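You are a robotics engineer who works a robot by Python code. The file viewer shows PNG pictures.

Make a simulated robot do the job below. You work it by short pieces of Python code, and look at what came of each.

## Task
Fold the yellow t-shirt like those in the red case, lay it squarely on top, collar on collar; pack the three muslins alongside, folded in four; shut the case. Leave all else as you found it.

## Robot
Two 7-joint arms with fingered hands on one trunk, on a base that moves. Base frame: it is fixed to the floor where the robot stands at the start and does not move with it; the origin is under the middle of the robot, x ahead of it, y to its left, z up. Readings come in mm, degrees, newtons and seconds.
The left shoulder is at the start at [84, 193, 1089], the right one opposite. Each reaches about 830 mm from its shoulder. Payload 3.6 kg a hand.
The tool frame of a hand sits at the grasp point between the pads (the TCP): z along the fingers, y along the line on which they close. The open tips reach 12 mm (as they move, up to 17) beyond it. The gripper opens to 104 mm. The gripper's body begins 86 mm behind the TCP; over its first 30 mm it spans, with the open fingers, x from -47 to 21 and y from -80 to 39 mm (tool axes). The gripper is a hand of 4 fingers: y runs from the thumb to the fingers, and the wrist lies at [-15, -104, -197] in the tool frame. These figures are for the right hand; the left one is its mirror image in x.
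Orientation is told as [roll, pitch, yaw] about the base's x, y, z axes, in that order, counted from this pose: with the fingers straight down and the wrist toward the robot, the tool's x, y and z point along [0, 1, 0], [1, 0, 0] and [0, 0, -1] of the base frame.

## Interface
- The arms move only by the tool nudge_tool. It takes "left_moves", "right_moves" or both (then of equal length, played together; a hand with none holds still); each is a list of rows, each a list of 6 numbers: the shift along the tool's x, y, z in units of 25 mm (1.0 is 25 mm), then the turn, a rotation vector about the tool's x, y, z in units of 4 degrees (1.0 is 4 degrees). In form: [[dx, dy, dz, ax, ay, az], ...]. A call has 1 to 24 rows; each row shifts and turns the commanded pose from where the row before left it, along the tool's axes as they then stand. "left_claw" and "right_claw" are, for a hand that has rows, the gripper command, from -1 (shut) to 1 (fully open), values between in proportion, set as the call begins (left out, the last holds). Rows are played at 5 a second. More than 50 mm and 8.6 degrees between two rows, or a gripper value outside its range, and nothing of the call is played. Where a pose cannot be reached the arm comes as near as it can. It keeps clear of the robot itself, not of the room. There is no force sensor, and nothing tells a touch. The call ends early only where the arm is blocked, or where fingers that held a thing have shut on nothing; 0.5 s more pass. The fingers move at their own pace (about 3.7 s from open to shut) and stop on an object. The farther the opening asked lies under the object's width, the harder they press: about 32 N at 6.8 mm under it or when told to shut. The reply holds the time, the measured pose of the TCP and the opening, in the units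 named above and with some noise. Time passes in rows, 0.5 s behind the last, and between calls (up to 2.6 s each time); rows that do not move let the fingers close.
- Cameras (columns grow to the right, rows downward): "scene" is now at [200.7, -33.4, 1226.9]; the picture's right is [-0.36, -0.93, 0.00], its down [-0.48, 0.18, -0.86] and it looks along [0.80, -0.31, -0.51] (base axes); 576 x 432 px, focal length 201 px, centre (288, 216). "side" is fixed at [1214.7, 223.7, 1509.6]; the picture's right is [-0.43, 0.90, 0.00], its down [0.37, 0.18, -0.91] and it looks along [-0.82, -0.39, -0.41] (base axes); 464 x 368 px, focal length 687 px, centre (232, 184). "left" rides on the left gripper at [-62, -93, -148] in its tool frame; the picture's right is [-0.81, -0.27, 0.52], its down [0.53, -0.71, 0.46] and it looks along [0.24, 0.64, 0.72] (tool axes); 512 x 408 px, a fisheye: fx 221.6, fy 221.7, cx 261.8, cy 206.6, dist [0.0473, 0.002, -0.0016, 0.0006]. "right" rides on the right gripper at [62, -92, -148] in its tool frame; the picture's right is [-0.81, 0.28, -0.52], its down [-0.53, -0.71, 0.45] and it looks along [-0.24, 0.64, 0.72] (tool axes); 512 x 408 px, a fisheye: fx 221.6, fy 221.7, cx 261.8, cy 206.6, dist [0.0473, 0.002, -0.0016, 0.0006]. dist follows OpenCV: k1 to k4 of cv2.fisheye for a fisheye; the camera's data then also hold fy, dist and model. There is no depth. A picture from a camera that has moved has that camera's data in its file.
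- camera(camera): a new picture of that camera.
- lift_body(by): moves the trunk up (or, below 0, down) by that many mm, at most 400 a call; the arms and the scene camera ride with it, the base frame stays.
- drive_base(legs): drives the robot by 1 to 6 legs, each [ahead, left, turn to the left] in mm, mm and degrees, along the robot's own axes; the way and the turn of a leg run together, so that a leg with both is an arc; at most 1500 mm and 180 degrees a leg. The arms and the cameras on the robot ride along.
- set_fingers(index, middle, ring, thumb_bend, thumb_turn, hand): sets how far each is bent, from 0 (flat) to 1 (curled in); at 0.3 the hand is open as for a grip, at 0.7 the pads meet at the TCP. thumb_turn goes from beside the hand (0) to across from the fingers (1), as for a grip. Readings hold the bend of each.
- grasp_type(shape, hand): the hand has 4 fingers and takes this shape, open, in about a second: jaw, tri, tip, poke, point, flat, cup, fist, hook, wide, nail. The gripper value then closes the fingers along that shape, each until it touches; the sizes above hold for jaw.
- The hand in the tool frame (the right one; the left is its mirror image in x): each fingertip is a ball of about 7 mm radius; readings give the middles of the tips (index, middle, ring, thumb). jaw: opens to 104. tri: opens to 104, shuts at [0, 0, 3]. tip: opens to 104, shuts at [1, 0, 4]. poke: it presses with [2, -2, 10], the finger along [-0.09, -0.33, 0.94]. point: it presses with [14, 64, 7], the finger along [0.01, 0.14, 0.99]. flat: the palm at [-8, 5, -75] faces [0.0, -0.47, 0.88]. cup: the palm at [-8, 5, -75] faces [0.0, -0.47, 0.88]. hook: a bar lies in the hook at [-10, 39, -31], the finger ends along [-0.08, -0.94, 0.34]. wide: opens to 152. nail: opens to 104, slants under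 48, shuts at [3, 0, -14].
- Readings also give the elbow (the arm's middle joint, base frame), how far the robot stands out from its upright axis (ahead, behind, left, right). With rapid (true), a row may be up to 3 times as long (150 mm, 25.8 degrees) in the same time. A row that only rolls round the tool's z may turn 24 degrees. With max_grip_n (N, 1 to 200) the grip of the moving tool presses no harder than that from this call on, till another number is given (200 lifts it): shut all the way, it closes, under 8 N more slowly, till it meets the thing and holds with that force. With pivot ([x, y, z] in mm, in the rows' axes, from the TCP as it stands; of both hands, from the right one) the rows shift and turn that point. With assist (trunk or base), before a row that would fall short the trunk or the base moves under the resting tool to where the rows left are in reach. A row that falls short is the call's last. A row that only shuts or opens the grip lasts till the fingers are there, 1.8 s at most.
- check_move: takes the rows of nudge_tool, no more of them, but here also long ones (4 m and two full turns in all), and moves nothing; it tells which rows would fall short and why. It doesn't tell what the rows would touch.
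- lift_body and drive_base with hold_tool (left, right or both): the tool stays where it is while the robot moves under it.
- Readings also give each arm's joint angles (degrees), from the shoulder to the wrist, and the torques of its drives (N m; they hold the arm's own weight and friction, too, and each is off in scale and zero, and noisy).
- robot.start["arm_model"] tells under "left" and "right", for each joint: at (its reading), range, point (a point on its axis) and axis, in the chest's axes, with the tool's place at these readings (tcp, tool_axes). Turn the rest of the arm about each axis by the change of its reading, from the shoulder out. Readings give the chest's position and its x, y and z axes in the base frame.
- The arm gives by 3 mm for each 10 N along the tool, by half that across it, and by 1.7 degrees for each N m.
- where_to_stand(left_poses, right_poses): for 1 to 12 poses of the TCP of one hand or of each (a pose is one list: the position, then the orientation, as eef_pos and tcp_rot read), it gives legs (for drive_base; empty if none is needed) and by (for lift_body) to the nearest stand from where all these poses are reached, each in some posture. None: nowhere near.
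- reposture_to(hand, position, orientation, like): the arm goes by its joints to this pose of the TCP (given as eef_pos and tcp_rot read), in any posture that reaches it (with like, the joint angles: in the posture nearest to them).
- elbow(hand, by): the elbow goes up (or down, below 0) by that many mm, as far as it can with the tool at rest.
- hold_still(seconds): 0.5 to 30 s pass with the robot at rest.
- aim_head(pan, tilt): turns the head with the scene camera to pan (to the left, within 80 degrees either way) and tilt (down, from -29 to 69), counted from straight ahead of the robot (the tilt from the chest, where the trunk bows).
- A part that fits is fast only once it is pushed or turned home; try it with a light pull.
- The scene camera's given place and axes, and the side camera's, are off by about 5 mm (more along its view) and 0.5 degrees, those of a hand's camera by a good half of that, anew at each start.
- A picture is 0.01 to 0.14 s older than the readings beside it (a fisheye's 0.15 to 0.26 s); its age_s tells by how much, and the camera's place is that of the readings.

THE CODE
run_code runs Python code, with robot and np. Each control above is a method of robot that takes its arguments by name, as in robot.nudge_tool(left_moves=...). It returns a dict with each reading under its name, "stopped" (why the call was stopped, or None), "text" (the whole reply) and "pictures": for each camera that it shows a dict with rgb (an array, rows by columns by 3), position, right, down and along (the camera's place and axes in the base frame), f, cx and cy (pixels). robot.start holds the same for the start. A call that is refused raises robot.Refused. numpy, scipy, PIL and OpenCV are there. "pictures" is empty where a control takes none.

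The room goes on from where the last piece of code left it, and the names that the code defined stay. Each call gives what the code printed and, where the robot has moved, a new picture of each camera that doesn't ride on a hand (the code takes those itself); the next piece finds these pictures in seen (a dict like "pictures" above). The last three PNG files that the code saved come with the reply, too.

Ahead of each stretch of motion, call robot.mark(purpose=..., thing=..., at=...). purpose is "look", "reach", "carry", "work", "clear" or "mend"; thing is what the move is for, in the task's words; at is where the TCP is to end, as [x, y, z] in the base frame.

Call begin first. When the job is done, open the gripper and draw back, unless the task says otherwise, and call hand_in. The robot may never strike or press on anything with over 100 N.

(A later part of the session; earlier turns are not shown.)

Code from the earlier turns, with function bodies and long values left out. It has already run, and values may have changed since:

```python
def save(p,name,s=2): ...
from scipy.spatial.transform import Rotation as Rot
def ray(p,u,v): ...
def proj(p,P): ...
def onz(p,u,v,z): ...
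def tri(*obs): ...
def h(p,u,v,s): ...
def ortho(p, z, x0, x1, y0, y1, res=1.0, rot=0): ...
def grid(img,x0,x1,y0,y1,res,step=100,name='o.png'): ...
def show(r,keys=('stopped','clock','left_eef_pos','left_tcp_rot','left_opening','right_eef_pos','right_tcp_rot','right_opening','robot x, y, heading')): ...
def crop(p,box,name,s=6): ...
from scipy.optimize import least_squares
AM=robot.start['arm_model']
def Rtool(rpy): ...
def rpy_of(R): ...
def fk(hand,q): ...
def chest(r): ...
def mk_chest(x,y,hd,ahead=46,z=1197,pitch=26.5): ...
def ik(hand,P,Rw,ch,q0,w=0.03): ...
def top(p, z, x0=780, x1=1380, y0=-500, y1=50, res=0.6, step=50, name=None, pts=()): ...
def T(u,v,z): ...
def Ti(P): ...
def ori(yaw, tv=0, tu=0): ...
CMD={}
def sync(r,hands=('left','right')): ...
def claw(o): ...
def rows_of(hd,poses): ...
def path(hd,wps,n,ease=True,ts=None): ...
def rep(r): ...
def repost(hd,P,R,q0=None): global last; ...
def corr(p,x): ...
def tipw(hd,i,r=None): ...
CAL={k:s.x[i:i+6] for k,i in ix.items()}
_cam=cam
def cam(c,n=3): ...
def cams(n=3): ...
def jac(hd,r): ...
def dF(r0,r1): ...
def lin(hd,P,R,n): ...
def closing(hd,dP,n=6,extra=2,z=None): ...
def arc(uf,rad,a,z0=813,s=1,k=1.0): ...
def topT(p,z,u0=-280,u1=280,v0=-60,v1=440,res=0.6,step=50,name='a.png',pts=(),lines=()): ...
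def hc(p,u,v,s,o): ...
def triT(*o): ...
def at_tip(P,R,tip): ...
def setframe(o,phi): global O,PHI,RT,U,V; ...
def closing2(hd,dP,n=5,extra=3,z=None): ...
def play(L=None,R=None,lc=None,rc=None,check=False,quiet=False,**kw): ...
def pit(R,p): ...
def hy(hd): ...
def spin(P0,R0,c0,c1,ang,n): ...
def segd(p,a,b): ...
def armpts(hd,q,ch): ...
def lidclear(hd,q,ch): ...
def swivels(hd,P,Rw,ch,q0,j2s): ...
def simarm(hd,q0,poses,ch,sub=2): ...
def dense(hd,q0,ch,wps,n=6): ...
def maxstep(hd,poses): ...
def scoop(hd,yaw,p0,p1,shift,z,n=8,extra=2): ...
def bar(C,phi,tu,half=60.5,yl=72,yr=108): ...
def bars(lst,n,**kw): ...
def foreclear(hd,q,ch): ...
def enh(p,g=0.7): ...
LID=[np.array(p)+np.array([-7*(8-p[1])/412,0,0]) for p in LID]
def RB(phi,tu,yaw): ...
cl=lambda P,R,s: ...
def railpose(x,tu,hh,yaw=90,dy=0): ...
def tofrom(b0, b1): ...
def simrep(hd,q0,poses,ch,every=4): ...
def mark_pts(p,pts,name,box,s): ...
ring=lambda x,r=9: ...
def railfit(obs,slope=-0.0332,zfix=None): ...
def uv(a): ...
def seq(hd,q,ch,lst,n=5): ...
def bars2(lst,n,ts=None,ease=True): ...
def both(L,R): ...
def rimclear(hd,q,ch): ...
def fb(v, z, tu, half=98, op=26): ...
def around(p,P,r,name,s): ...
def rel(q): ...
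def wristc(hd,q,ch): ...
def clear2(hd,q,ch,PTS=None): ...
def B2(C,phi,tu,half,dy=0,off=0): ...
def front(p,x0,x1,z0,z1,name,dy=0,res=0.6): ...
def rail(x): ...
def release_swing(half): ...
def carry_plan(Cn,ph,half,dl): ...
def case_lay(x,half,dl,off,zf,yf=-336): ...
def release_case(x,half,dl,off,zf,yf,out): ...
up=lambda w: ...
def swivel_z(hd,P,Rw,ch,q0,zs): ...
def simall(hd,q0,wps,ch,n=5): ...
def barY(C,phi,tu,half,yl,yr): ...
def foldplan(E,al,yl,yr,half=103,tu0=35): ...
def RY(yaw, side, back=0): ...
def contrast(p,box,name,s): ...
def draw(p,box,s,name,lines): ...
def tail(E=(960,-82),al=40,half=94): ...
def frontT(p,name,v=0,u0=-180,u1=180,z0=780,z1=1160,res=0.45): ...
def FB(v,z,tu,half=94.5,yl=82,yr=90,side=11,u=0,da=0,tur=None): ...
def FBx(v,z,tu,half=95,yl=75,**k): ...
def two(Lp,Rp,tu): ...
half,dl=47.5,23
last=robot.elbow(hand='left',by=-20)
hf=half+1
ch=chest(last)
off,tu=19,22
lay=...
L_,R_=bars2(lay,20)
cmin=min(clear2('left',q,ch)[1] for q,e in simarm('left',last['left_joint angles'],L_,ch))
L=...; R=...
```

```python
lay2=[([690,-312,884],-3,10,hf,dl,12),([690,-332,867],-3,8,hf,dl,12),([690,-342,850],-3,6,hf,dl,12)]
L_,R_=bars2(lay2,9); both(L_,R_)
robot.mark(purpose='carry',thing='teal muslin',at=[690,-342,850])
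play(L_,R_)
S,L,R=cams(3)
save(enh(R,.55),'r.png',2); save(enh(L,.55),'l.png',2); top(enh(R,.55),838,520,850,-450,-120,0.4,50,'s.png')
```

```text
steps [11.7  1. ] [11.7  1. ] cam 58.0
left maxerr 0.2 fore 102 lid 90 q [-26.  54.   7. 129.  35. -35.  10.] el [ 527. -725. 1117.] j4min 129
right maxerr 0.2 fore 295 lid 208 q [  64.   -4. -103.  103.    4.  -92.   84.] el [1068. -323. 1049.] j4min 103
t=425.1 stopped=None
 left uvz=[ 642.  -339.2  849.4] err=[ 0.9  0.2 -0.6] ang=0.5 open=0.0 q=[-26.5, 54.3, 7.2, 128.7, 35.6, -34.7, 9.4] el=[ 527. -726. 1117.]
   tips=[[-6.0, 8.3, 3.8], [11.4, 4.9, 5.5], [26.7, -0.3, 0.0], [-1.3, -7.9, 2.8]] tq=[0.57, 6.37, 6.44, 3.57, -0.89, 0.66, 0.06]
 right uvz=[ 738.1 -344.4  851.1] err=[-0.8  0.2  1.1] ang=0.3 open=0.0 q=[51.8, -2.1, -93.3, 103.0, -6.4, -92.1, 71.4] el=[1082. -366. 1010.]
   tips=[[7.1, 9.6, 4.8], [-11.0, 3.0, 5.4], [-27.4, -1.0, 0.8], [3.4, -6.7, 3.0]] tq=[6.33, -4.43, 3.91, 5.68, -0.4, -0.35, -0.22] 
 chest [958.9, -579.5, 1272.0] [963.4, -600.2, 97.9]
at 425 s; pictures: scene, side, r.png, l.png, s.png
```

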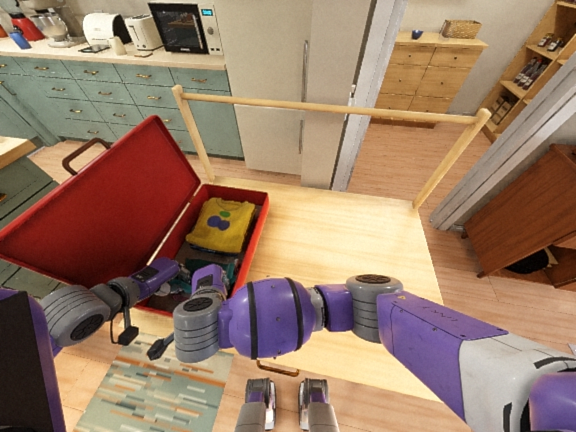

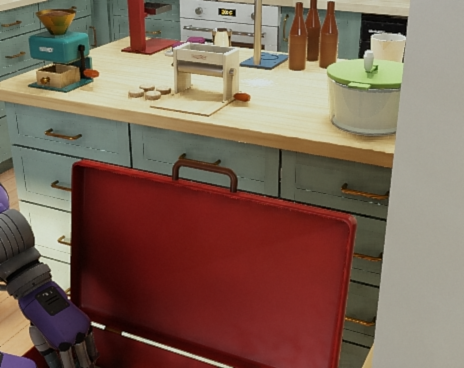

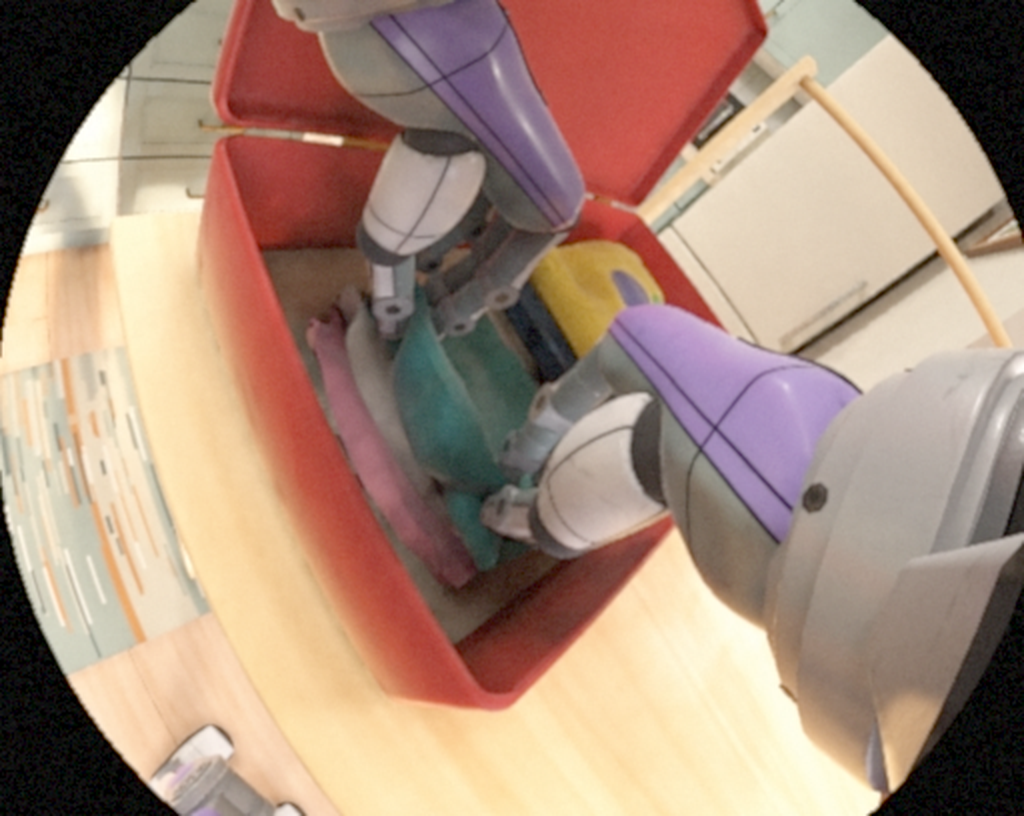

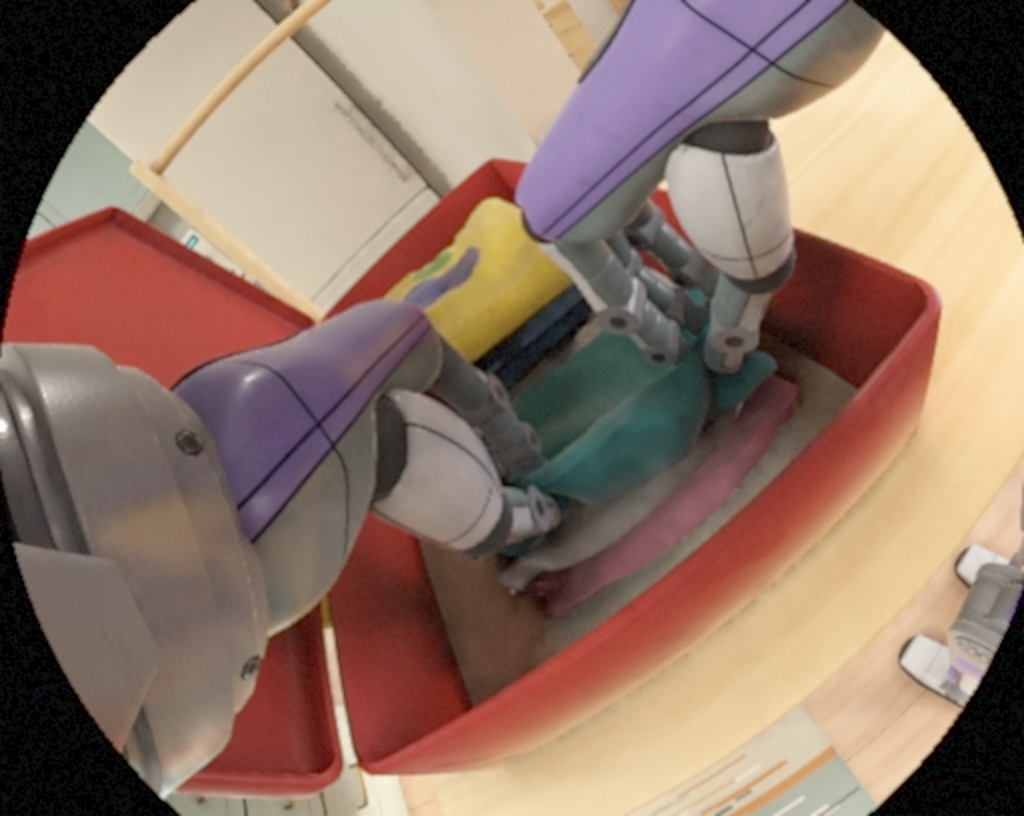

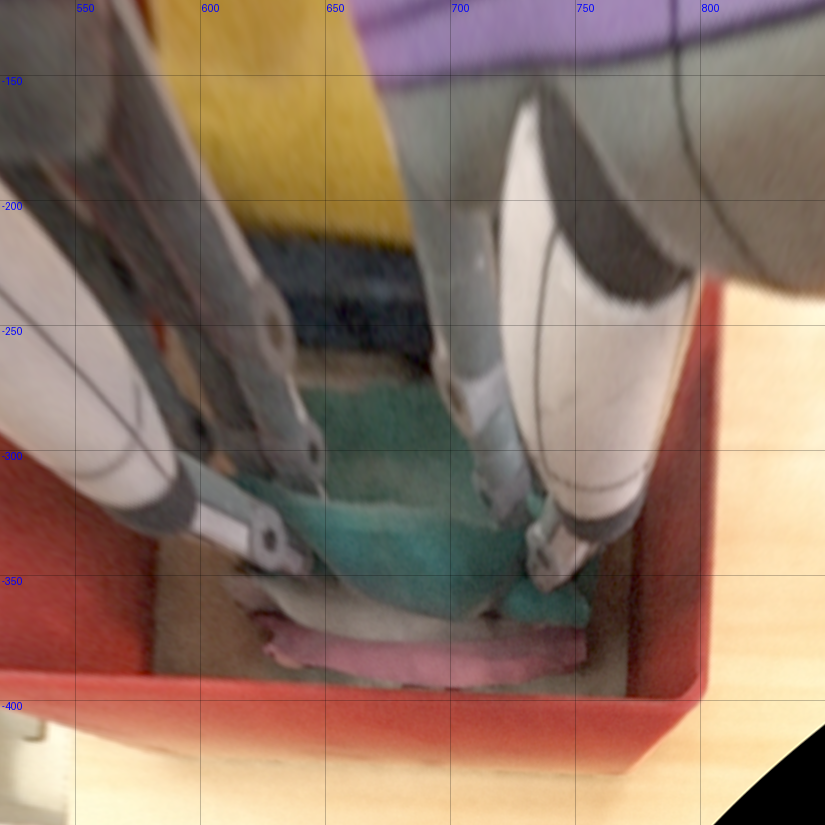

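```python
out=[([705,-325,935],-3,10,hf+4,dl,12),([730,-300,985],-3,14,hf+10,dl,10)]
L_,R_=release_case(690,hf,dl,12,850,-342,out); both(L_,R_)
print(min(clear2('left',q,ch)[1] for q,e in simarm('left',last['left_joint angles'],L_,ch)),min(clear2('left',q,ch)[2] for q,e in simarm('left',last['left_joint angles'],L_,ch)))
robot.mark(purpose='clear',thing='teal muslin',at=[730,-300,985])
play(L_,R_,lc=28,rc=28)
S,L,R=cams(3)
save(enh(R,.55),'r.png',2); save(enh(L,.55),'l.png',2); top(enh(R,.55),838,520,850,-450,-120,0.4,50,'s.png')
```

```text
steps [15.5  1.5] [16.4  1.5] cam 58.0
left maxerr 8.2 fore 106 lid 90 q [-14.  47.  20. 143.  49. -58.   3.] el [ 545. -702. 1076.] j4min 129
right maxerr 0.2 fore 295 lid 204 q [  62.    1.  -85.  125.   -3. -112.   64.] el [1093. -317. 1046.] j4min 103
106 90
t=429.9 stopped=None
 left uvz=[ 664.5 -301.6  971. ] err=[ -6.6  -4.7 -14. ] ang=0.9 open=29.0 q=[-25.3, 59.6, 20.9, 143.8, 40.9, -45.8, 17.3] el=[ 505. -706. 1138.]
   tips=[[-5.9, 21.2, 4.3], [10.8, 20.7, 3.3], [26.8, 22.5, 0.6], [-0.4, -21.8, 3.4]] tq=[0.75, 5.76, 4.92, 3.54, -0.4, 0.91, 0.19]
 right uvz=[ 784.4 -306.2  979.6] err=[-4.5 -3.1 -5.4] ang=0.8 open=29.7 q=[60.9, 0.9, -85.1, 123.7, -3.0, -111.2, 63.8] el=[1092. -321. 1043.]
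   tips=[[6.2, 21.3, 4.4], [-11.4, 20.7, 3.7], [-28.0, 21.8, -0.2], [-0.5, -21.8, 2.5]] tq=[8.94, -5.33, 4.9, 4.62, -1.11, 0.29, -0.03] 
 chest [958.9, -579.7, 1272.4] [963.4, -600.2, 97.9]
!! {'left hand out of reach, approached as far as the arm can': 'row 18 (row 18: joint 4 at its end (1 is at the shoulder); short by 8.0 mm and 1.0 degrees)'}
at 430 s; pictures: scene, side, r.png, l.png, s.png
```

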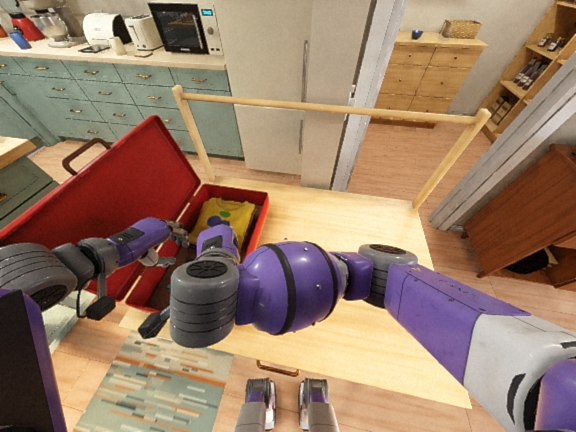

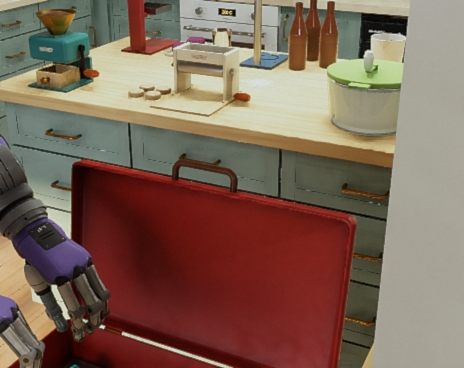

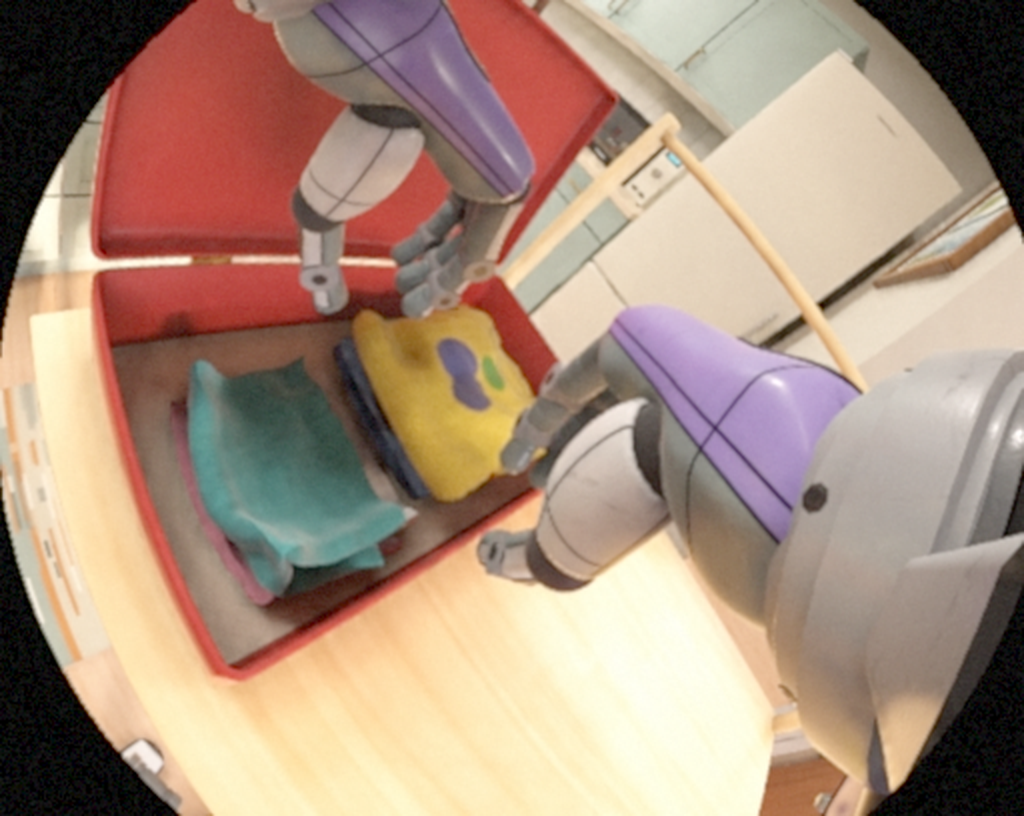

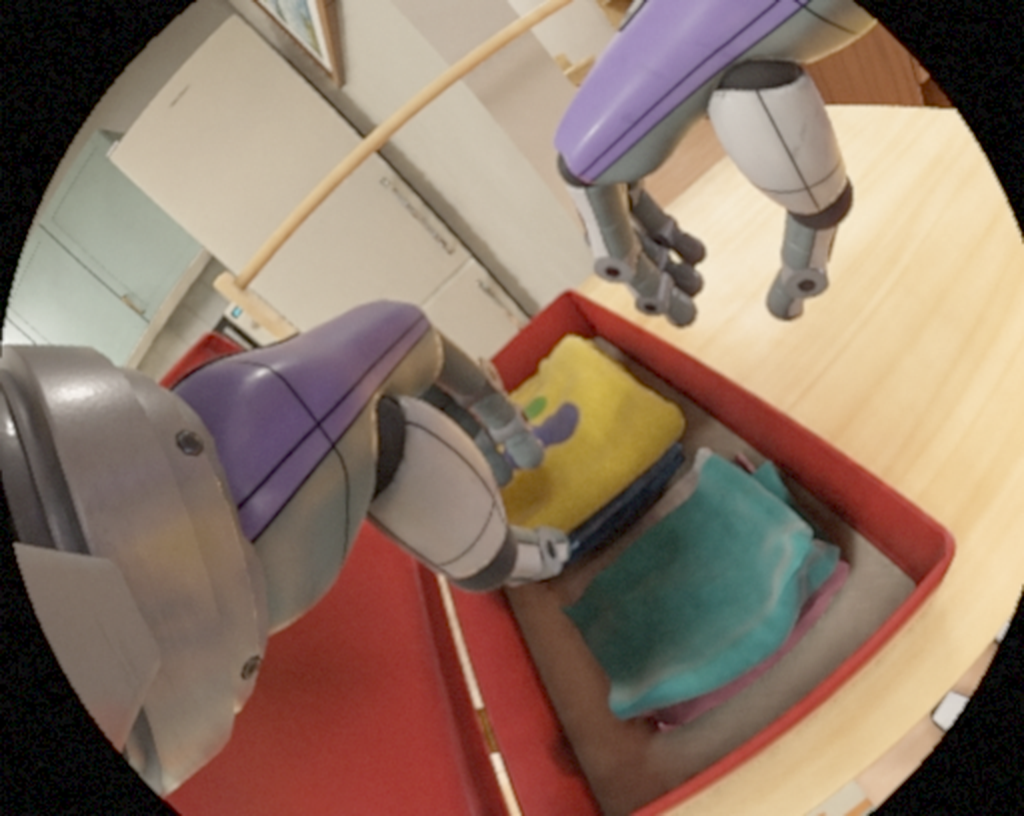

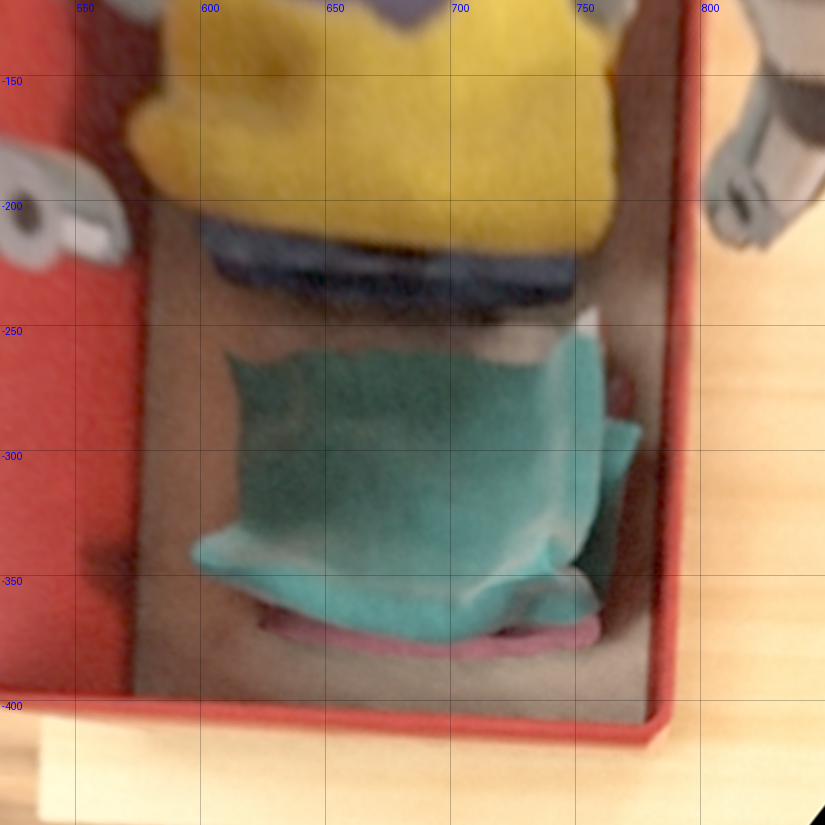

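```python
L=cam('left',8);R=cam('right',8)
crop(enh(R,.5),(75,160,225,315),'r.png',6); crop(enh(L,.45),(270,210,440,375),'l.png',6)
top(enh(L,.45),835,520,850,-450,-120,0.4,50,'s.png')
```

```text
at 430 s; pictures: r.png, l.png, s.png
```

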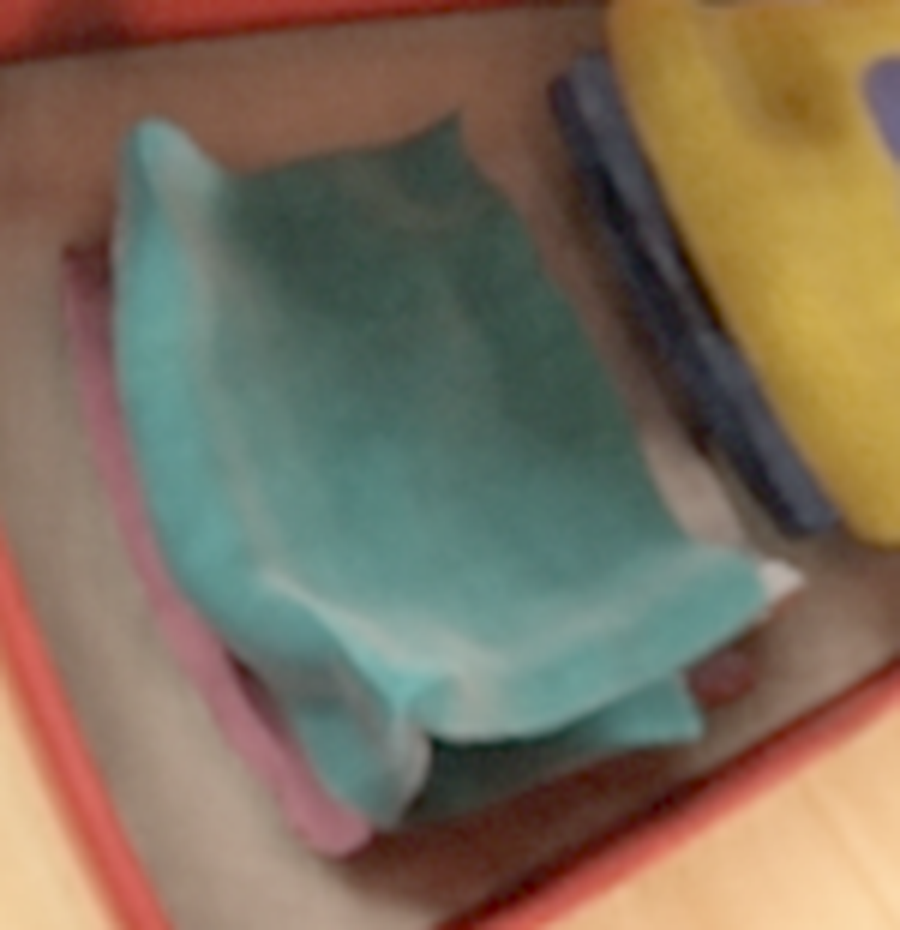

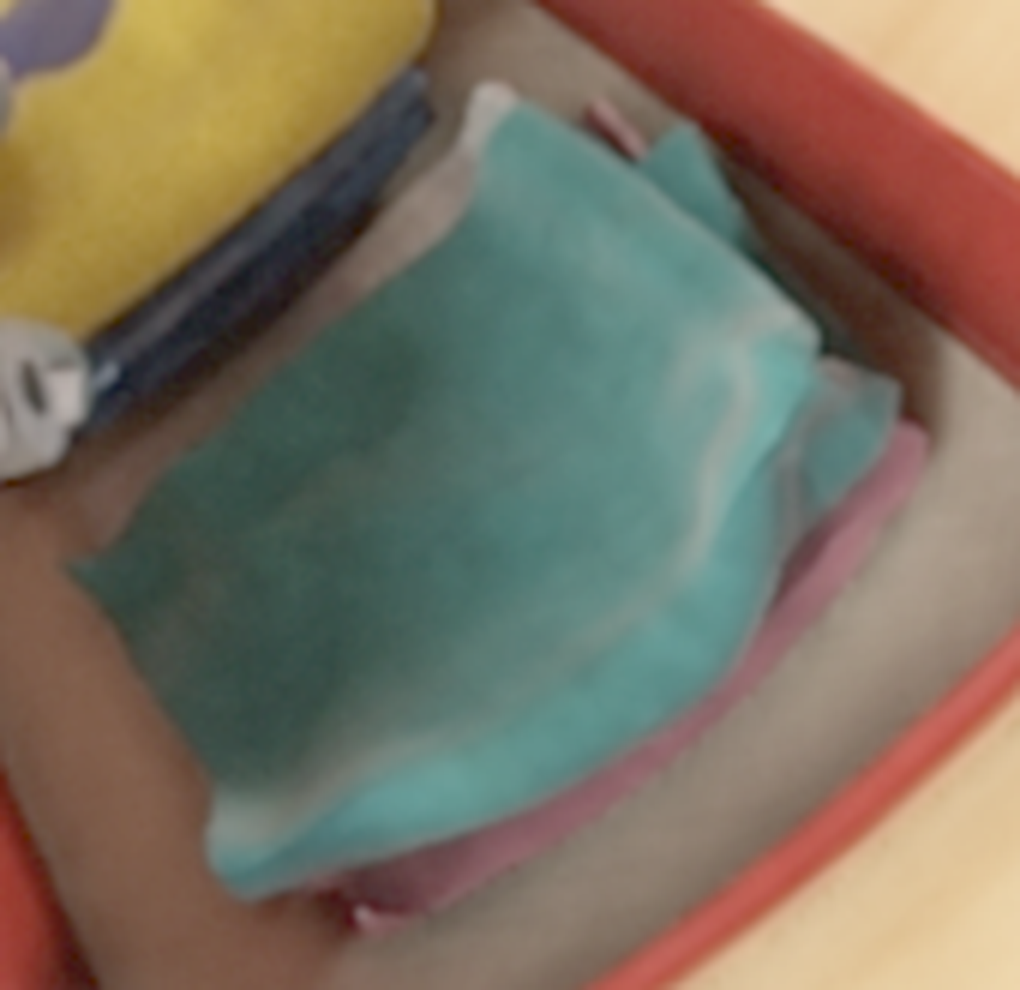

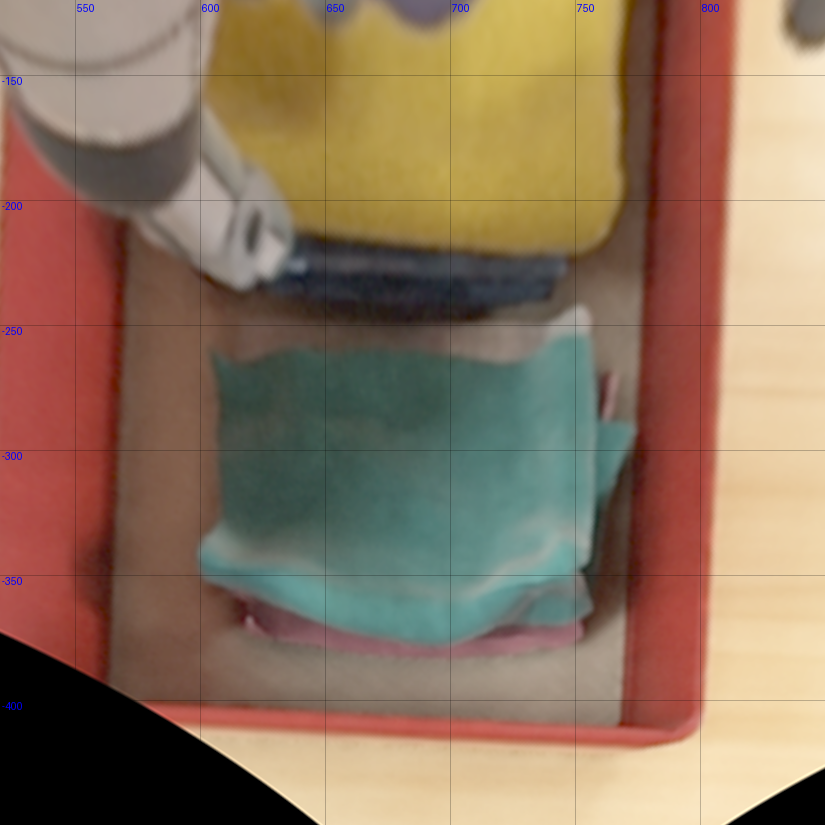

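```python
S=cam('scene',8); sd=_cam('side',8)
crop(S,(50,105,170,195),'s.png',8); crop(sd,(160,140,260,205),'r.png',9)
crop(enh(sd),(60,140,370,368),'l.png',3)
print(CAL.keys(), LID[:3], len(LID))
print(S['position'],sd['position'])
```

```text
dict_keys(['S', 'L', 'R']) [array([ 542., -404.,  883.]), array([ 531., -404.,  930.]), array([ 520., -404.,  980.])] 111
[ 945.7 -479.4 1381.1] [1214.7  223.7 1509.6]
at 430 s; pictures: s.png, r.png, l.png
```

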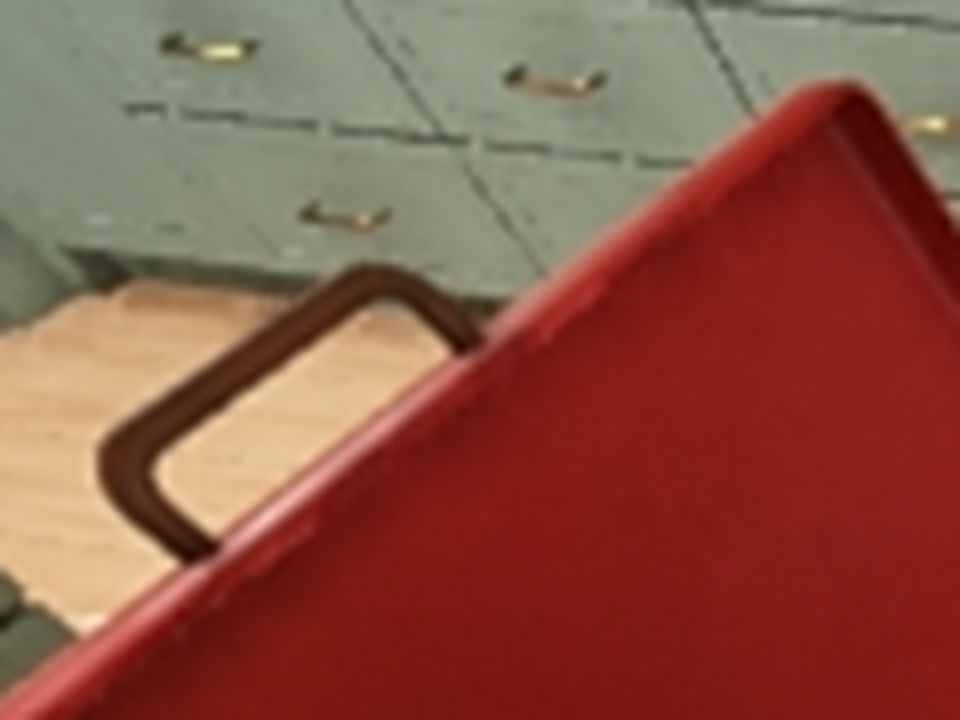

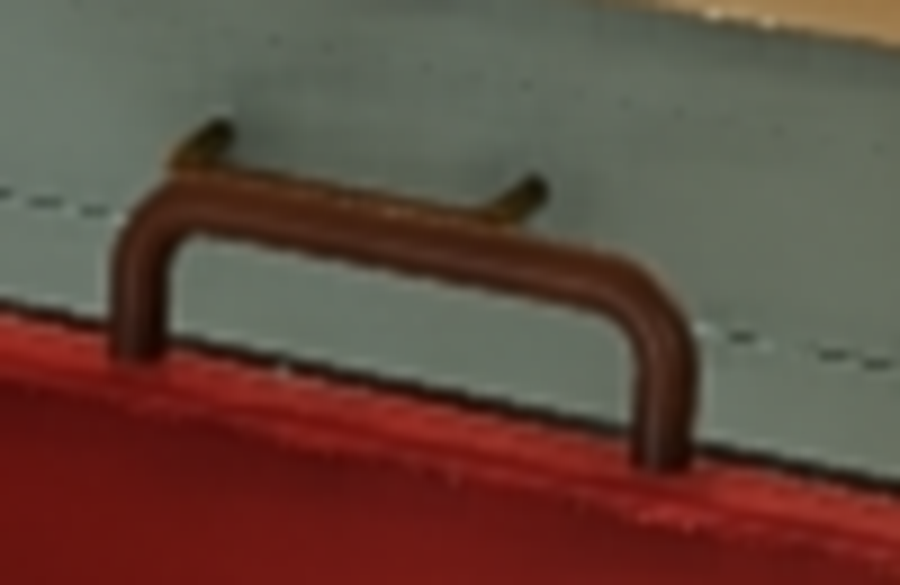

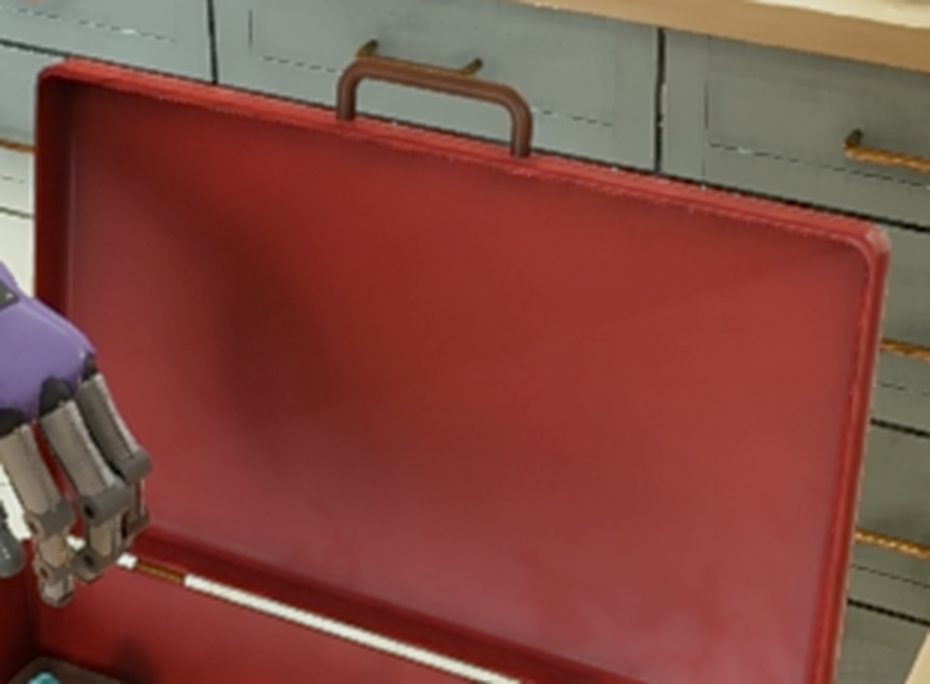

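```python
oS=(50,105);oD=(160,140)
print('near bend',tri(hc(S,128,462,8,oS),hc(sd,158,217,9,oD)))
print('far bend',tri(hc(S,383,282,8,oS),hc(sd,645,305,9,oD)))
print('near foot',tri(hc(S,200,558,8,oS),hc(sd,138,352,9,oD)))
print('far foot',tri(hc(S,470,350,8,oS),hc(sd,662,462,9,oD)))
print('far top corner',tri(hc(S,842,92,8,oS),hc(sd,872,240,3,(60,140))))
print('hinge near (R,L,side)',tri(h(R,218,259,2),h(L,487,730,2)),tri(h(R,218,259,2),h(L,487,730,2),hc(sd,160,573,3,(60,140))))
print('rim NR',tri(h(R,233,674,2),h(L,948,545,2)))
crop(enh(S),(100,160,290,340),'s.png',5); crop(enh(R),(20,100,280,200),'r.png',4)
```

```text
near bend (array([ 463.7, -219.6, 1139.3]), [4.4, 4.5])
far bend (array([ 465.4, -136.7, 1139.3]), [4.8, 5.8])
near foot (array([ 463.3, -224.8, 1114.4]), [4.9, 5.3])
far foot (array([ 469.7, -132.3, 1115.9]), [4.7, 6.2])
far top corner (array([ 486.3,   33.1, 1114.9]), [4.9, 8.7])
hinge near (R,L,side) (array([ 539.5, -320.4,  874.8]), [2.2, 2.7]) (array([ 523.8, -312.3,  865.5]), [2.8, 6.8, 7.7])
rim NR (array([ 782.2, -413.7,  866.8]), [0.1, 0.1])
at 430 s; pictures: s.png, r.png
```

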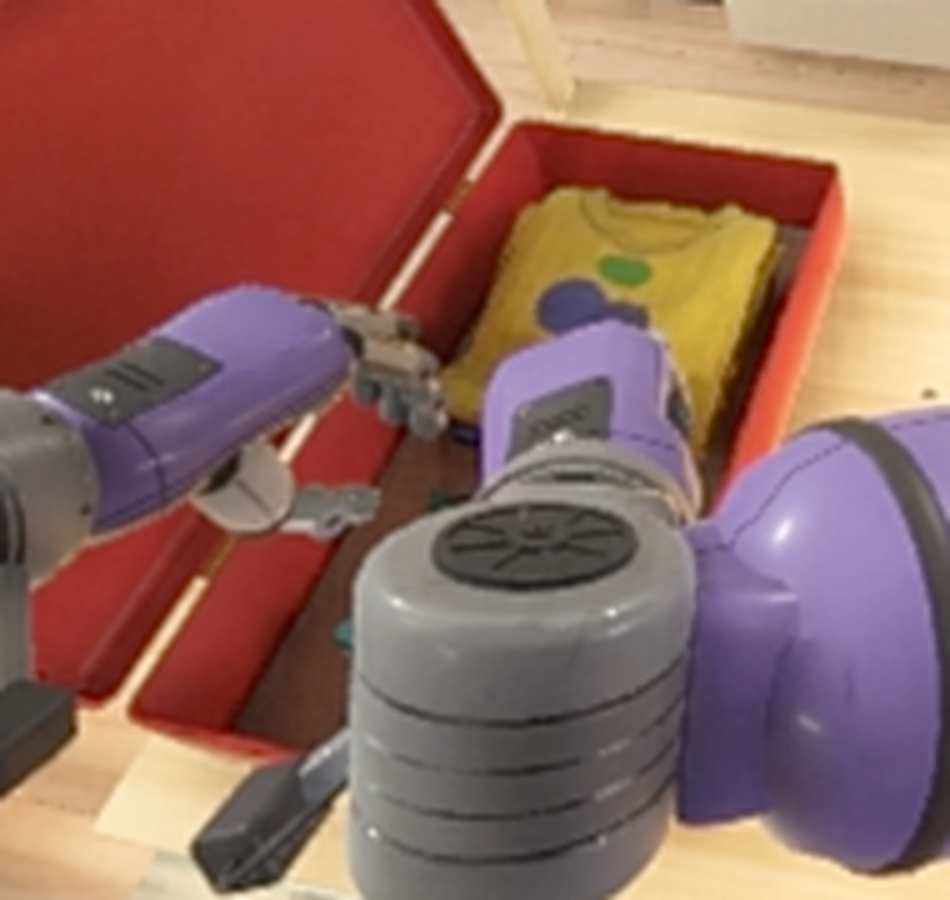

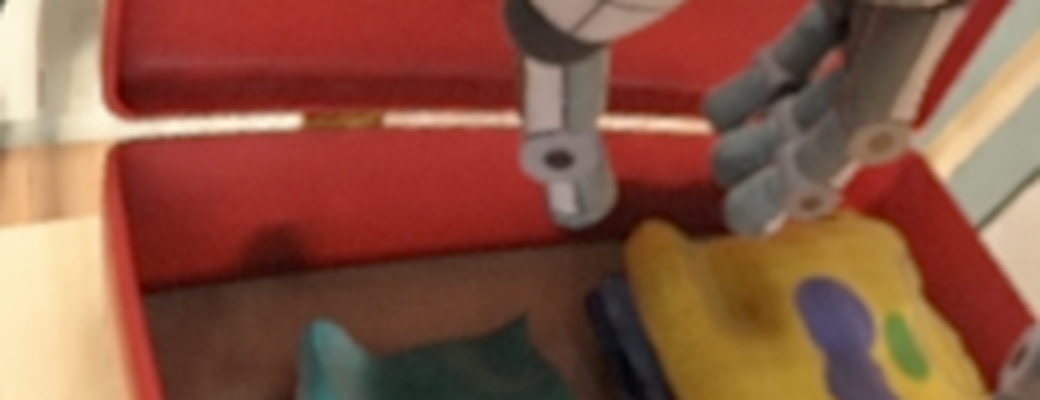

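```python
o1=(100,160);o2=(20,100);o3=(60,140)
hn=tri(hc(R,343,121,4,o2),hc(S,215,560,5,o1),h(L,487,730,2)); print('hinge near',hn)
print('rim NL',tri(hc(R,112,148,4,o2),hc(S,132,712,5,o1)))
print('rim FR',tri(hc(S,836,165,5,o1),h(L,570,292,2)))
print('lid far top',tri(hc(S,842,92,8,oS),h(R,612,97,2)))
print('lid far bottom',tri(hc(S,498,112,5,o1),hc(R,915,135,4,o2)))
print('hinge far on z',onz(S,*hc(S,457,197,5,o1)[1:],hn[0][2]))
print('rim FL on z',onz(S,*hc(S,517,123,5,o1)[1:],868))
obs={'nb':[hc(S,128,462,8,oS),('d',)+hc(sd,158,217,9,oD)[1:]],
'fb':[hc(S,383,282,8,oS),('d',)+hc(sd,645,305,9,oD)[1:]],
'nf':[hc(S,200,558,8,oS),('d',)+hc(sd,138,352,9,oD)[1:]],
'ff':[hc(S,470,350,8,oS),('d',)+hc(sd,662,462,9,oD)[1:]],
'ft':[hc(S,842,92,8,oS),h(R,612,97,2),('d',)+hc(sd,876,236,3,o3)[1:]],
'hn':[hc(R,343,121,4,o2),hc(S,215,560,5,o1),h(L,487,730,2),('d',)+hc(sd,160,573,3,o3)[1:]]}
def sidec(x):
    p=dict(sd); Rz=Rot.from_rotvec(np.radians(x[3:6])).as_matrix(); c=np.array([963,-600,0.])
    p['position']=Rz@(np.array(sd['position'])-c)+c+x[:3]
    for k in('right','down','along'): p[k]=Rz@np.array(sd[k])
    return p
keys=list(obs)
def f(x):
    p=sidec(x); r=[x[:6]/np.array([20,20,5,.4,.4,1.5])]
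    for i,k in enumerate(keys):
        X=x[6+3*i:9+3*i]
        for c,u,v in obs[k]:
            cc=p if isinstance(c,str) else c
            r.append((proj(cc,X)-[u,v])/(2 if isinstance(c,str) else 1))
    r.append((proj(p,tipw('left',3))-np.array(hc(sd,8,555,3,o3)[1:]))/4)
    return np.concatenate(r)
x0=np.r_[np.zeros(6),np.concatenate([[480,-200,1130]]*5+[[540,-320,875]])]
s=least_squares(f,x0); print(s.x[:6].round(1),np.abs(s.fun).max())
PT={k:s.x[6+3*i:9+3*i] for i,k in enumerate(keys)}
for k in PT: print(k,PT[k].round(1))
SX=s.x[:6]
```

```text
hinge near (array([ 548.3, -329.6,  885.5]), [2.0, 1.1, 0.6])
rim NL (array([ 541. , -403.7,  872.3]), [0.0, 0.0])
rim FR (array([801.8,   2.9, 871.8]), [0.5, 0.7])
lid far top (array([ 512.7,    7.5, 1119.2]), [0.3, 0.3])
lid far bottom (array([558.6,   4. , 889.8]), [0.6, 0.8])
hinge far on z [559.7 -73.9 885.5]
rim FL on z [557.6  16.8 868. ]
[ 12.7 -33.7  -3.2  -0.1   0.   -1.3] 1.6828208497161554
nb [ 491.9 -233.6 1146.6]
fb [ 491.8 -153.4 1144.6]
nf [ 491.8 -238.4 1122.2]
ff [ 495.9 -149.  1121.7]
ft [ 508.3   13.9 1118.9]
hn [ 542.9 -325.9  878.7]
at 430 s; pictures: none, as the robot has not moved
```

```python
HG=np.array([550,-197,880.]); aa=np.r_[uv(87.7)[:2],0]; ee=np.r_[uv(-2.3)[:2],0]; zz=np.array([0,0,1.])
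RH=274; TH0=102.2
def rad(t): return np.cos(np.radians(t))*ee+np.sin(np.radians(t))*zz
def tan_(t): return np.sin(np.radians(t))*ee-np.cos(np.radians(t))*zz
def handR(phi,beta):
    z=-rad(phi)*np.cos(np.radians(beta))+aa*np.sin(np.radians(beta)); y=tan_(phi); return np.c_[np.cross(y,z),y,z]
def lidpose(th,phi,beta,back=0,dep=1):
    Rw=handR(phi,beta); return (HG+RH*rad(th)-Rw[:,2]*(back-dep),Rw)
def lidpts(th):
    t=th-1.5; out=[]
    for r in np.linspace(0,250,8):
        for y in(-215,-150,-80,0,100,215):
            for k in(0,18): out.append(HG+r*rad(t)+y*aa-k*tan_(t))
    return out
def simlid(q0,poses,ths,ch,every=3):
    sm=simarm('left',q0,poses,ch); mn=[1e9]*3
    for i,((q,e),th) in enumerate(zip(sm,ths)):
        c=clear2('left',q,ch,lidpts(th)); mn=np.minimum(mn,c)
        if every and (i%every==0 or i==len(sm)-1): print('  ',i,'th',round(th),'err %.1f'%e,q.round(),'el',armpts('left',q,ch)[1].round(),c)
    print('min',mn,'maxerr',round(max(e for q,e in sm),1)); return sm[-1][0]
ch=chest(last); print(CMD['left'][0],np.linalg.det(handR(95,15)))
pre=lidpose(TH0,92,18,55)
La=path('left',[([672,-255,1070],RB(-3,22,62)),([630,-215,1195],RB(-3,18,35)),([555,-212,1222],handR(88,18)),pre],24)
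print(maxstep('left',La))
q1=simlid(last['left_joint angles'],La,[TH0]*24,ch)
sv=CMD['left']
for phe in(45,55):
    ths=np.linspace(TH0,1,20); arc=[lidpose(TH0,92,18,25)]+[lidpose(t,np.interp(t,[1,TH0],[phe,92]),18) for t in ths]
    simlid(q1,arc,np.r_[TH0,ths],ch)
```

```text
[ 664.5 -301.6  971. ] 1.0000000000000002
(np.float64(27.8728136331435), np.float64(4.870117290440693))
   0 th 102 err 1.4 [-23.  61.  22. 144.  44. -46.  15.] el [ 502. -699. 1140.] [275, 124, 127]
   3 th 102 err 0.7 [-17.  64.  25. 144.  55. -47.   8.] el [ 488. -676. 1150.] [257, 122, 132]
   6 th 102 err 0.0 [-14.  75.  33. 140.  74. -45.  -4.] el [ 465. -644. 1197.] [241, 134, 140]
   9 th 102 err 0.0 [ -8.  89.  38. 125. 107. -50. -29.] el [ 453. -605. 1271.] [241, 186, 151]
   12 th 102 err 0.0 [ -8.  99.  40. 111. 128. -59. -55.] el [ 456. -583. 1318.] [253, 225, 141]
   15 th 102 err 0.0 [-12. 105.  42.  99. 137. -70. -75.] el [ 463. -564. 1343.] [258, 245, 130]
   18 th 102 err 0.0 [-16. 110.  44.  89. 142. -80. -91.] el [ 470. -544. 1360.] [261, 257, 115]
   21 th 102 err 0.0 [ -20.  111.   44.   78.  145.  -87. -102.] el [ 470. -534. 1356.] [254, 251, 90]
   23 th 102 err 0.0 [ -25.  111.   44.   69.  147.  -90. -109.] el [ 471. -525. 1352.] [247, 244, 77]
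min [237. 121.  77.] maxerr 2.2
   0 th 102 err 0.0 [ -29.  112.   43.   70.  148.  -87. -112.] el [ 470. -518. 1345.] [240, 231, 47]
   3 th 92 err 0.0 [ -25.  111.   42.   86.  141.  -76. -103.] el [ 469. -528. 1347.] [235, 227, 24]
   6 th 76 err 0.0 [-20. 114.  40. 104. 132. -64. -86.] el [ 476. -523. 1367.] [240, 235, 24]
   9 th 60 err 0.0 [-21. 125.  37. 116. 123. -50. -69.] el [ 502. -488. 1403.] [250, 232, 24]
   12 th 44 err 0.0 [-25. 142.  34. 123. 110. -36. -48.] el [ 562. -426. 1441.] [271, 228, 24]
   15 th 28 err 0.0 [-52. 143.  58. 123.  80. -55. -23.] el [ 565. -360. 1345.] [303, 224, 24]
   18 th 12 err 22.3 [-66. 147.  61. 121.  65. -62. -17.] el [ 578. -337. 1285.] [350, 223, 9]
   20 th 1 err 54.1 [-66. 147.  53. 121.  59. -57. -14.] el [ 577. -338. 1282.] [379, 232, 26]
min [233. 219.   9.] maxerr 54.1
   0 th 102 err 0.0 [ -29.  112.   43.   70.  148.  -87. -112.] el [ 470. -518. 1345.] [240, 231, 47]
   3 th 92 err 0.0 [ -25.  110.   42.   85.  142.  -76. -103.] el [ 469. -527. 1346.] [235, 226, 24]
   6 th 76 err 0.0 [-21. 113.  40. 103. 134. -64. -88.] el [ 474. -525. 1362.] [238, 233, 24]
   9 th 60 err 0.0 [-22. 122.  38. 115. 126. -50. -73.] el [ 494. -494. 1392.] [249, 230, 24]
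   12 th 44 err 0.0 [-26. 137.  34. 122. 115. -35. -55.] el [ 542. -437. 1426.] [271, 226, 24]
   15 th 28 err 0.1 [-43. 144.  45. 123.  87. -39. -27.] el [ 568. -374. 1382.] [309, 221, 24]
   18 th 12 err 1.4 [-66. 147.  59. 119.  67. -54. -17.] el [ 579. -337. 1285.] [350, 217, 23]
   20 th 1 err 32.0 [-66. 147.  52. 119.  60. -48. -13.] el [ 577. -338. 1281.] [379, 225, 11]
min [233. 217.  11.] maxerr 32.0
at 430 s; pictures: none, as the robot has not moved
```

```python
def handR2(phi,beta,flip=False,gam=0):
    Rw=handR(phi,beta)
    return Rw@Rot.from_euler('z',gam+(180 if flip else 0),degrees=True).as_matrix()
def lidpose2(th,phi,beta,flip,gam=0,back=0,dep=1):
    Rw=handR2(phi,beta,flip,gam); return (HG+RH*rad(th)-Rw[:,2]*(back-dep),Rw)
def margin(hd,q):
    rg=np.array(AM[hd]['range']); return np.minimum(q-rg[:,0],rg[:,1]-q).min()
def trial(hd,q0,p0,p1,b0,b1,flip,g0=0,g1=0,verbose=False):
    ths=np.linspace(TH0,1,14); s=np.linspace(0,1,14)
    arc=[lidpose2(t,p0+(p1-p0)*k,b0+(b1-b0)*k,flip,g0+(g1-g0)*k) for t,k in zip(ths,s)]
    sm=simarm(hd,q0,arc,ch)
    cl_=min(clear2(hd,q,ch,lidpts(t))[1] for (q,e),t in list(zip(sm,ths))[::3])
    if verbose:
        for (q,e),t in list(zip(sm,ths))[::2]+[(sm[-1],1)]: print('   ',round(t),round(e,1),q.round(),armpts(hd,q,ch)[1].round())
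    return round(max(e for q,e in sm),1),round(min(margin(hd,q) for q,e in sm)),cl_
import time; t0=time.time()
for beta in(18,35):
    P,Rw=lidpose2(TH0,92,beta,False)
    qs=swivel_z('left',P,Rw,ch,q1,[1300,1250,1200,1160])
    for q in qs[1:]:
        print('L',beta,q.round(),armpts('left',q,ch)[1].round(),[trial('left',q,92,pe,beta,beta,False) for pe in(45,65)])
for beta,p0,p1 in[(15,75,60),(25,72,55),(15,65,65)]:
    P,Rw=lidpose2(TH0,p0,beta,True)
    for q0 in([90,20,-90,60,100,-20,0],[100,30,-100,50,20,-20,60]):
        q,e,ea,el=ik('right',P,Rw,ch,np.array(q0,float))
        print('R',beta,p0,p1,q.round(),round(e,1),round(ea,1),el.round(),trial('right',q,p0,p1,beta,beta,True))
print(time.time()-t0)
```

```text
L 18 [ -66.  108.   94.   69.  130.  -92. -104.] [ 463. -509. 1283.] [(np.float64(69.5), 0, 180), (np.float64(22.0), 0, 180)]
L 18 [ -66.  108.   94.   69.  130.  -92. -104.] [ 463. -509. 1283.] [(np.float64(69.5), 0, 180), (np.float64(22.0), 0, 180)]
L 18 [ -66.  108.   94.   70.  130.  -92. -104.] [ 463. -509. 1283.] [(np.float64(69.5), 0, 180), (np.float64(22.0), 0, 180)]
L 35 [ -66.   97.   91.   82.  136.  -76. -116.] [ 453. -567. 1275.] [(np.float64(49.1), 0, 182), (np.float64(6.2), 0, 182)]
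L 35 [ -66.   97.   91.   82.  136.  -76. -116.] [ 453. -568. 1275.] [(np.float64(49.2), 0, 182), (np.float64(6.2), 0, 182)]
L 35 [ -66.   97.   91.   82.  136.  -76. -116.] [ 453. -568. 1275.] [(np.float64(49.2), 0, 182), (np.float64(6.2), 0, 182)]
R 15 75 60 [111. -23. -90.  56.  73. -34.   7.] 18.4 5.4 [ 961. -282. 1286.] (np.float64(102.7), 0, 228)
R 15 75 60 [111. -23. -90.  56.  73. -34.   7.] 18.4 5.4 [ 961. -282. 1286.] (np.float64(135.0), 0, 237)
R 25 72 55 [109. -23. -90.  62.  52. -36.  20.] 14.6 4.2 [ 961. -282. 1278.] (np.float64(108.1), 0, 223)
R 25 72 55 [109. -23. -90.  62.  52. -36.  20.] 14.6 4.2 [ 961. -282. 1278.] (np.float64(102.3), 0, 223)
R 15 65 65 [108. -23. -90.  56.  67. -28.  12.] 4.6 1.2 [ 961. -282. 1273.] (np.float64(76.3), 0, 215)
R 15 65 65 [108. -23. -90.  56.  67. -28.  13.] 4.6 1.2 [ 961. -282. 1273.] (np.float64(78.5), 0, 214)
1.7155053615570068
at 430 s; pictures: none, as the robot has not moved
```

```python
def qswivel(hd,P,Rw,ch,q0,elb):
    cp,cR=ch; Pt=cR.T@(np.array(P)-cp); Rt=cR.T@Rw; rg=np.array(AM[hd]['range']); q=np.array(q0,float)
    def f(x):
        p,R_,pts=fk(hd,x); return np.r_[p-Pt,np.degrees(Rot.from_matrix(R_@Rt.T).as_rotvec())*3,((cR@pts[3]+cp)[2]-elb)*.05,0.003*(x-q)]
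    s=least_squares(f,np.clip(q,rg[:,0]+1,rg[:,1]-1),bounds=(rg[:,0],rg[:,1]),max_nfev=80); return s.x,np.linalg.norm(s.fun[:6])
for beta,p0 in[(18,92),(35,92),(50,92),(35,80),(50,80)]:
    P,Rw=lidpose2(TH0,p0,beta,False)
    for ez in(1300,1230,1170):
        q,e=qswivel('left',P,Rw,ch,[70,60,-60,80,120,-80,-70],ez)
        if e<2: print(beta,p0,q.round(),armpts('left',q,ch)[1].round(),[tuple(map(float,trial('left',q,p0,pe,beta,beta,False))) for pe in(30,50,70)])
        else: print(beta,p0,ez,'no',round(e,1),q.round())
```

```text
18 92 [ 126.   72. -103.   69.  135.  -90. -107.] [ 464. -511. 1300.] [(0.1, 19.0, 192.0), (0.1, 21.0, 192.0), (0.0, 22.0, 192.0)]
18 92 [  83.   66.  -38.   69.  113. -104.  -97.] [ 470. -491. 1230.] [(0.1, 11.0, 132.0), (0.1, 11.0, 132.0), (0.1, 11.0, 132.0)]
18 92 [  73.   57.  -13.   69.   98. -115.  -94.] [ 488. -463. 1191.] [(0.1, 0.0, 84.0), (0.1, 0.0, 84.0), (0.1, 0.0, 84.0)]
35 92 [ 151.   81. -132.   82.  143.  -73. -120.] [ 454. -569. 1299.] [(0.2, 8.0, 195.0), (0.2, 8.0, 195.0), (0.1, 4.0, 188.0)]
35 92 [  63.   78.  -27.   82.  124.  -84. -109.] [ 456. -557. 1230.] [(0.1, 8.0, 155.0), (0.1, 9.0, 155.0), (0.0, 11.0, 155.0)]
35 92 [  53.   63.    1.   82.  107.  -99. -102.] [ 475. -523. 1170.] [(0.1, 8.0, 104.0), (0.1, 9.0, 104.0), (0.0, 11.0, 104.0)]
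50 92 [  27.   97.  -14.   90.  155.  -60. -138.] [ 455. -609. 1300.] [(79.3, 0.0, 130.0), (45.8, 0.0, 140.0), (6.4, 0.0, 158.0)]
50 92 [ 169.   92. -147.   90.  142.  -65. -129.] [ 453. -610. 1257.] [(0.1, 0.0, 168.0), (0.1, 0.0, 167.0), (0.1, 0.0, 159.0)]
50 92 [ 169.   93. -147.   90.  142.  -65. -129.] [ 453. -610. 1256.] [(0.1, 0.0, 168.0), (0.1, 0.0, 167.0), (0.1, 0.0, 159.0)]
35 80 [ 156.   83. -132.   91.  129.  -70. -113.] [ 454. -577. 1299.] [(0.1, 8.0, 200.0), (0.1, 9.0, 196.0), (0.1, 8.0, 188.0)]
35 80 [  61.   78.  -22.   91.  112.  -84. -105.] [ 456. -560. 1230.] [(0.1, 9.0, 158.0), (0.1, 9.0, 158.0), (0.0, 10.0, 158.0)]
35 80 [  53.   63.    1.   91.   98.  -99. -101.] [ 474. -524. 1170.] [(0.1, 6.0, 106.0), (0.0, 9.0, 106.0), (0.0, 10.0, 106.0)]
50 80 [  41.   97.  -23.   97.  139.  -56. -131.] [ 455. -618. 1300.] [(77.7, 1.0, 181.0), (47.1, 1.0, 175.0), (6.4, 0.0, 159.0)]
50 80 [ 170.   94. -143.   97.  126.  -64. -123.] [ 454. -614. 1252.] [(0.1, 0.0, 171.0), (0.1, 0.0, 167.0), (0.2, 0.0, 159.0)]
50 80 [ 170.   94. -143.   97.  126.  -64. -123.] [ 454. -614. 1251.] [(0.1, 0.0, 171.0), (0.1, 0.0, 167.0), (0.2, 0.0, 159.0)]
at 430 s; pictures: none, as the robot has not moved
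```

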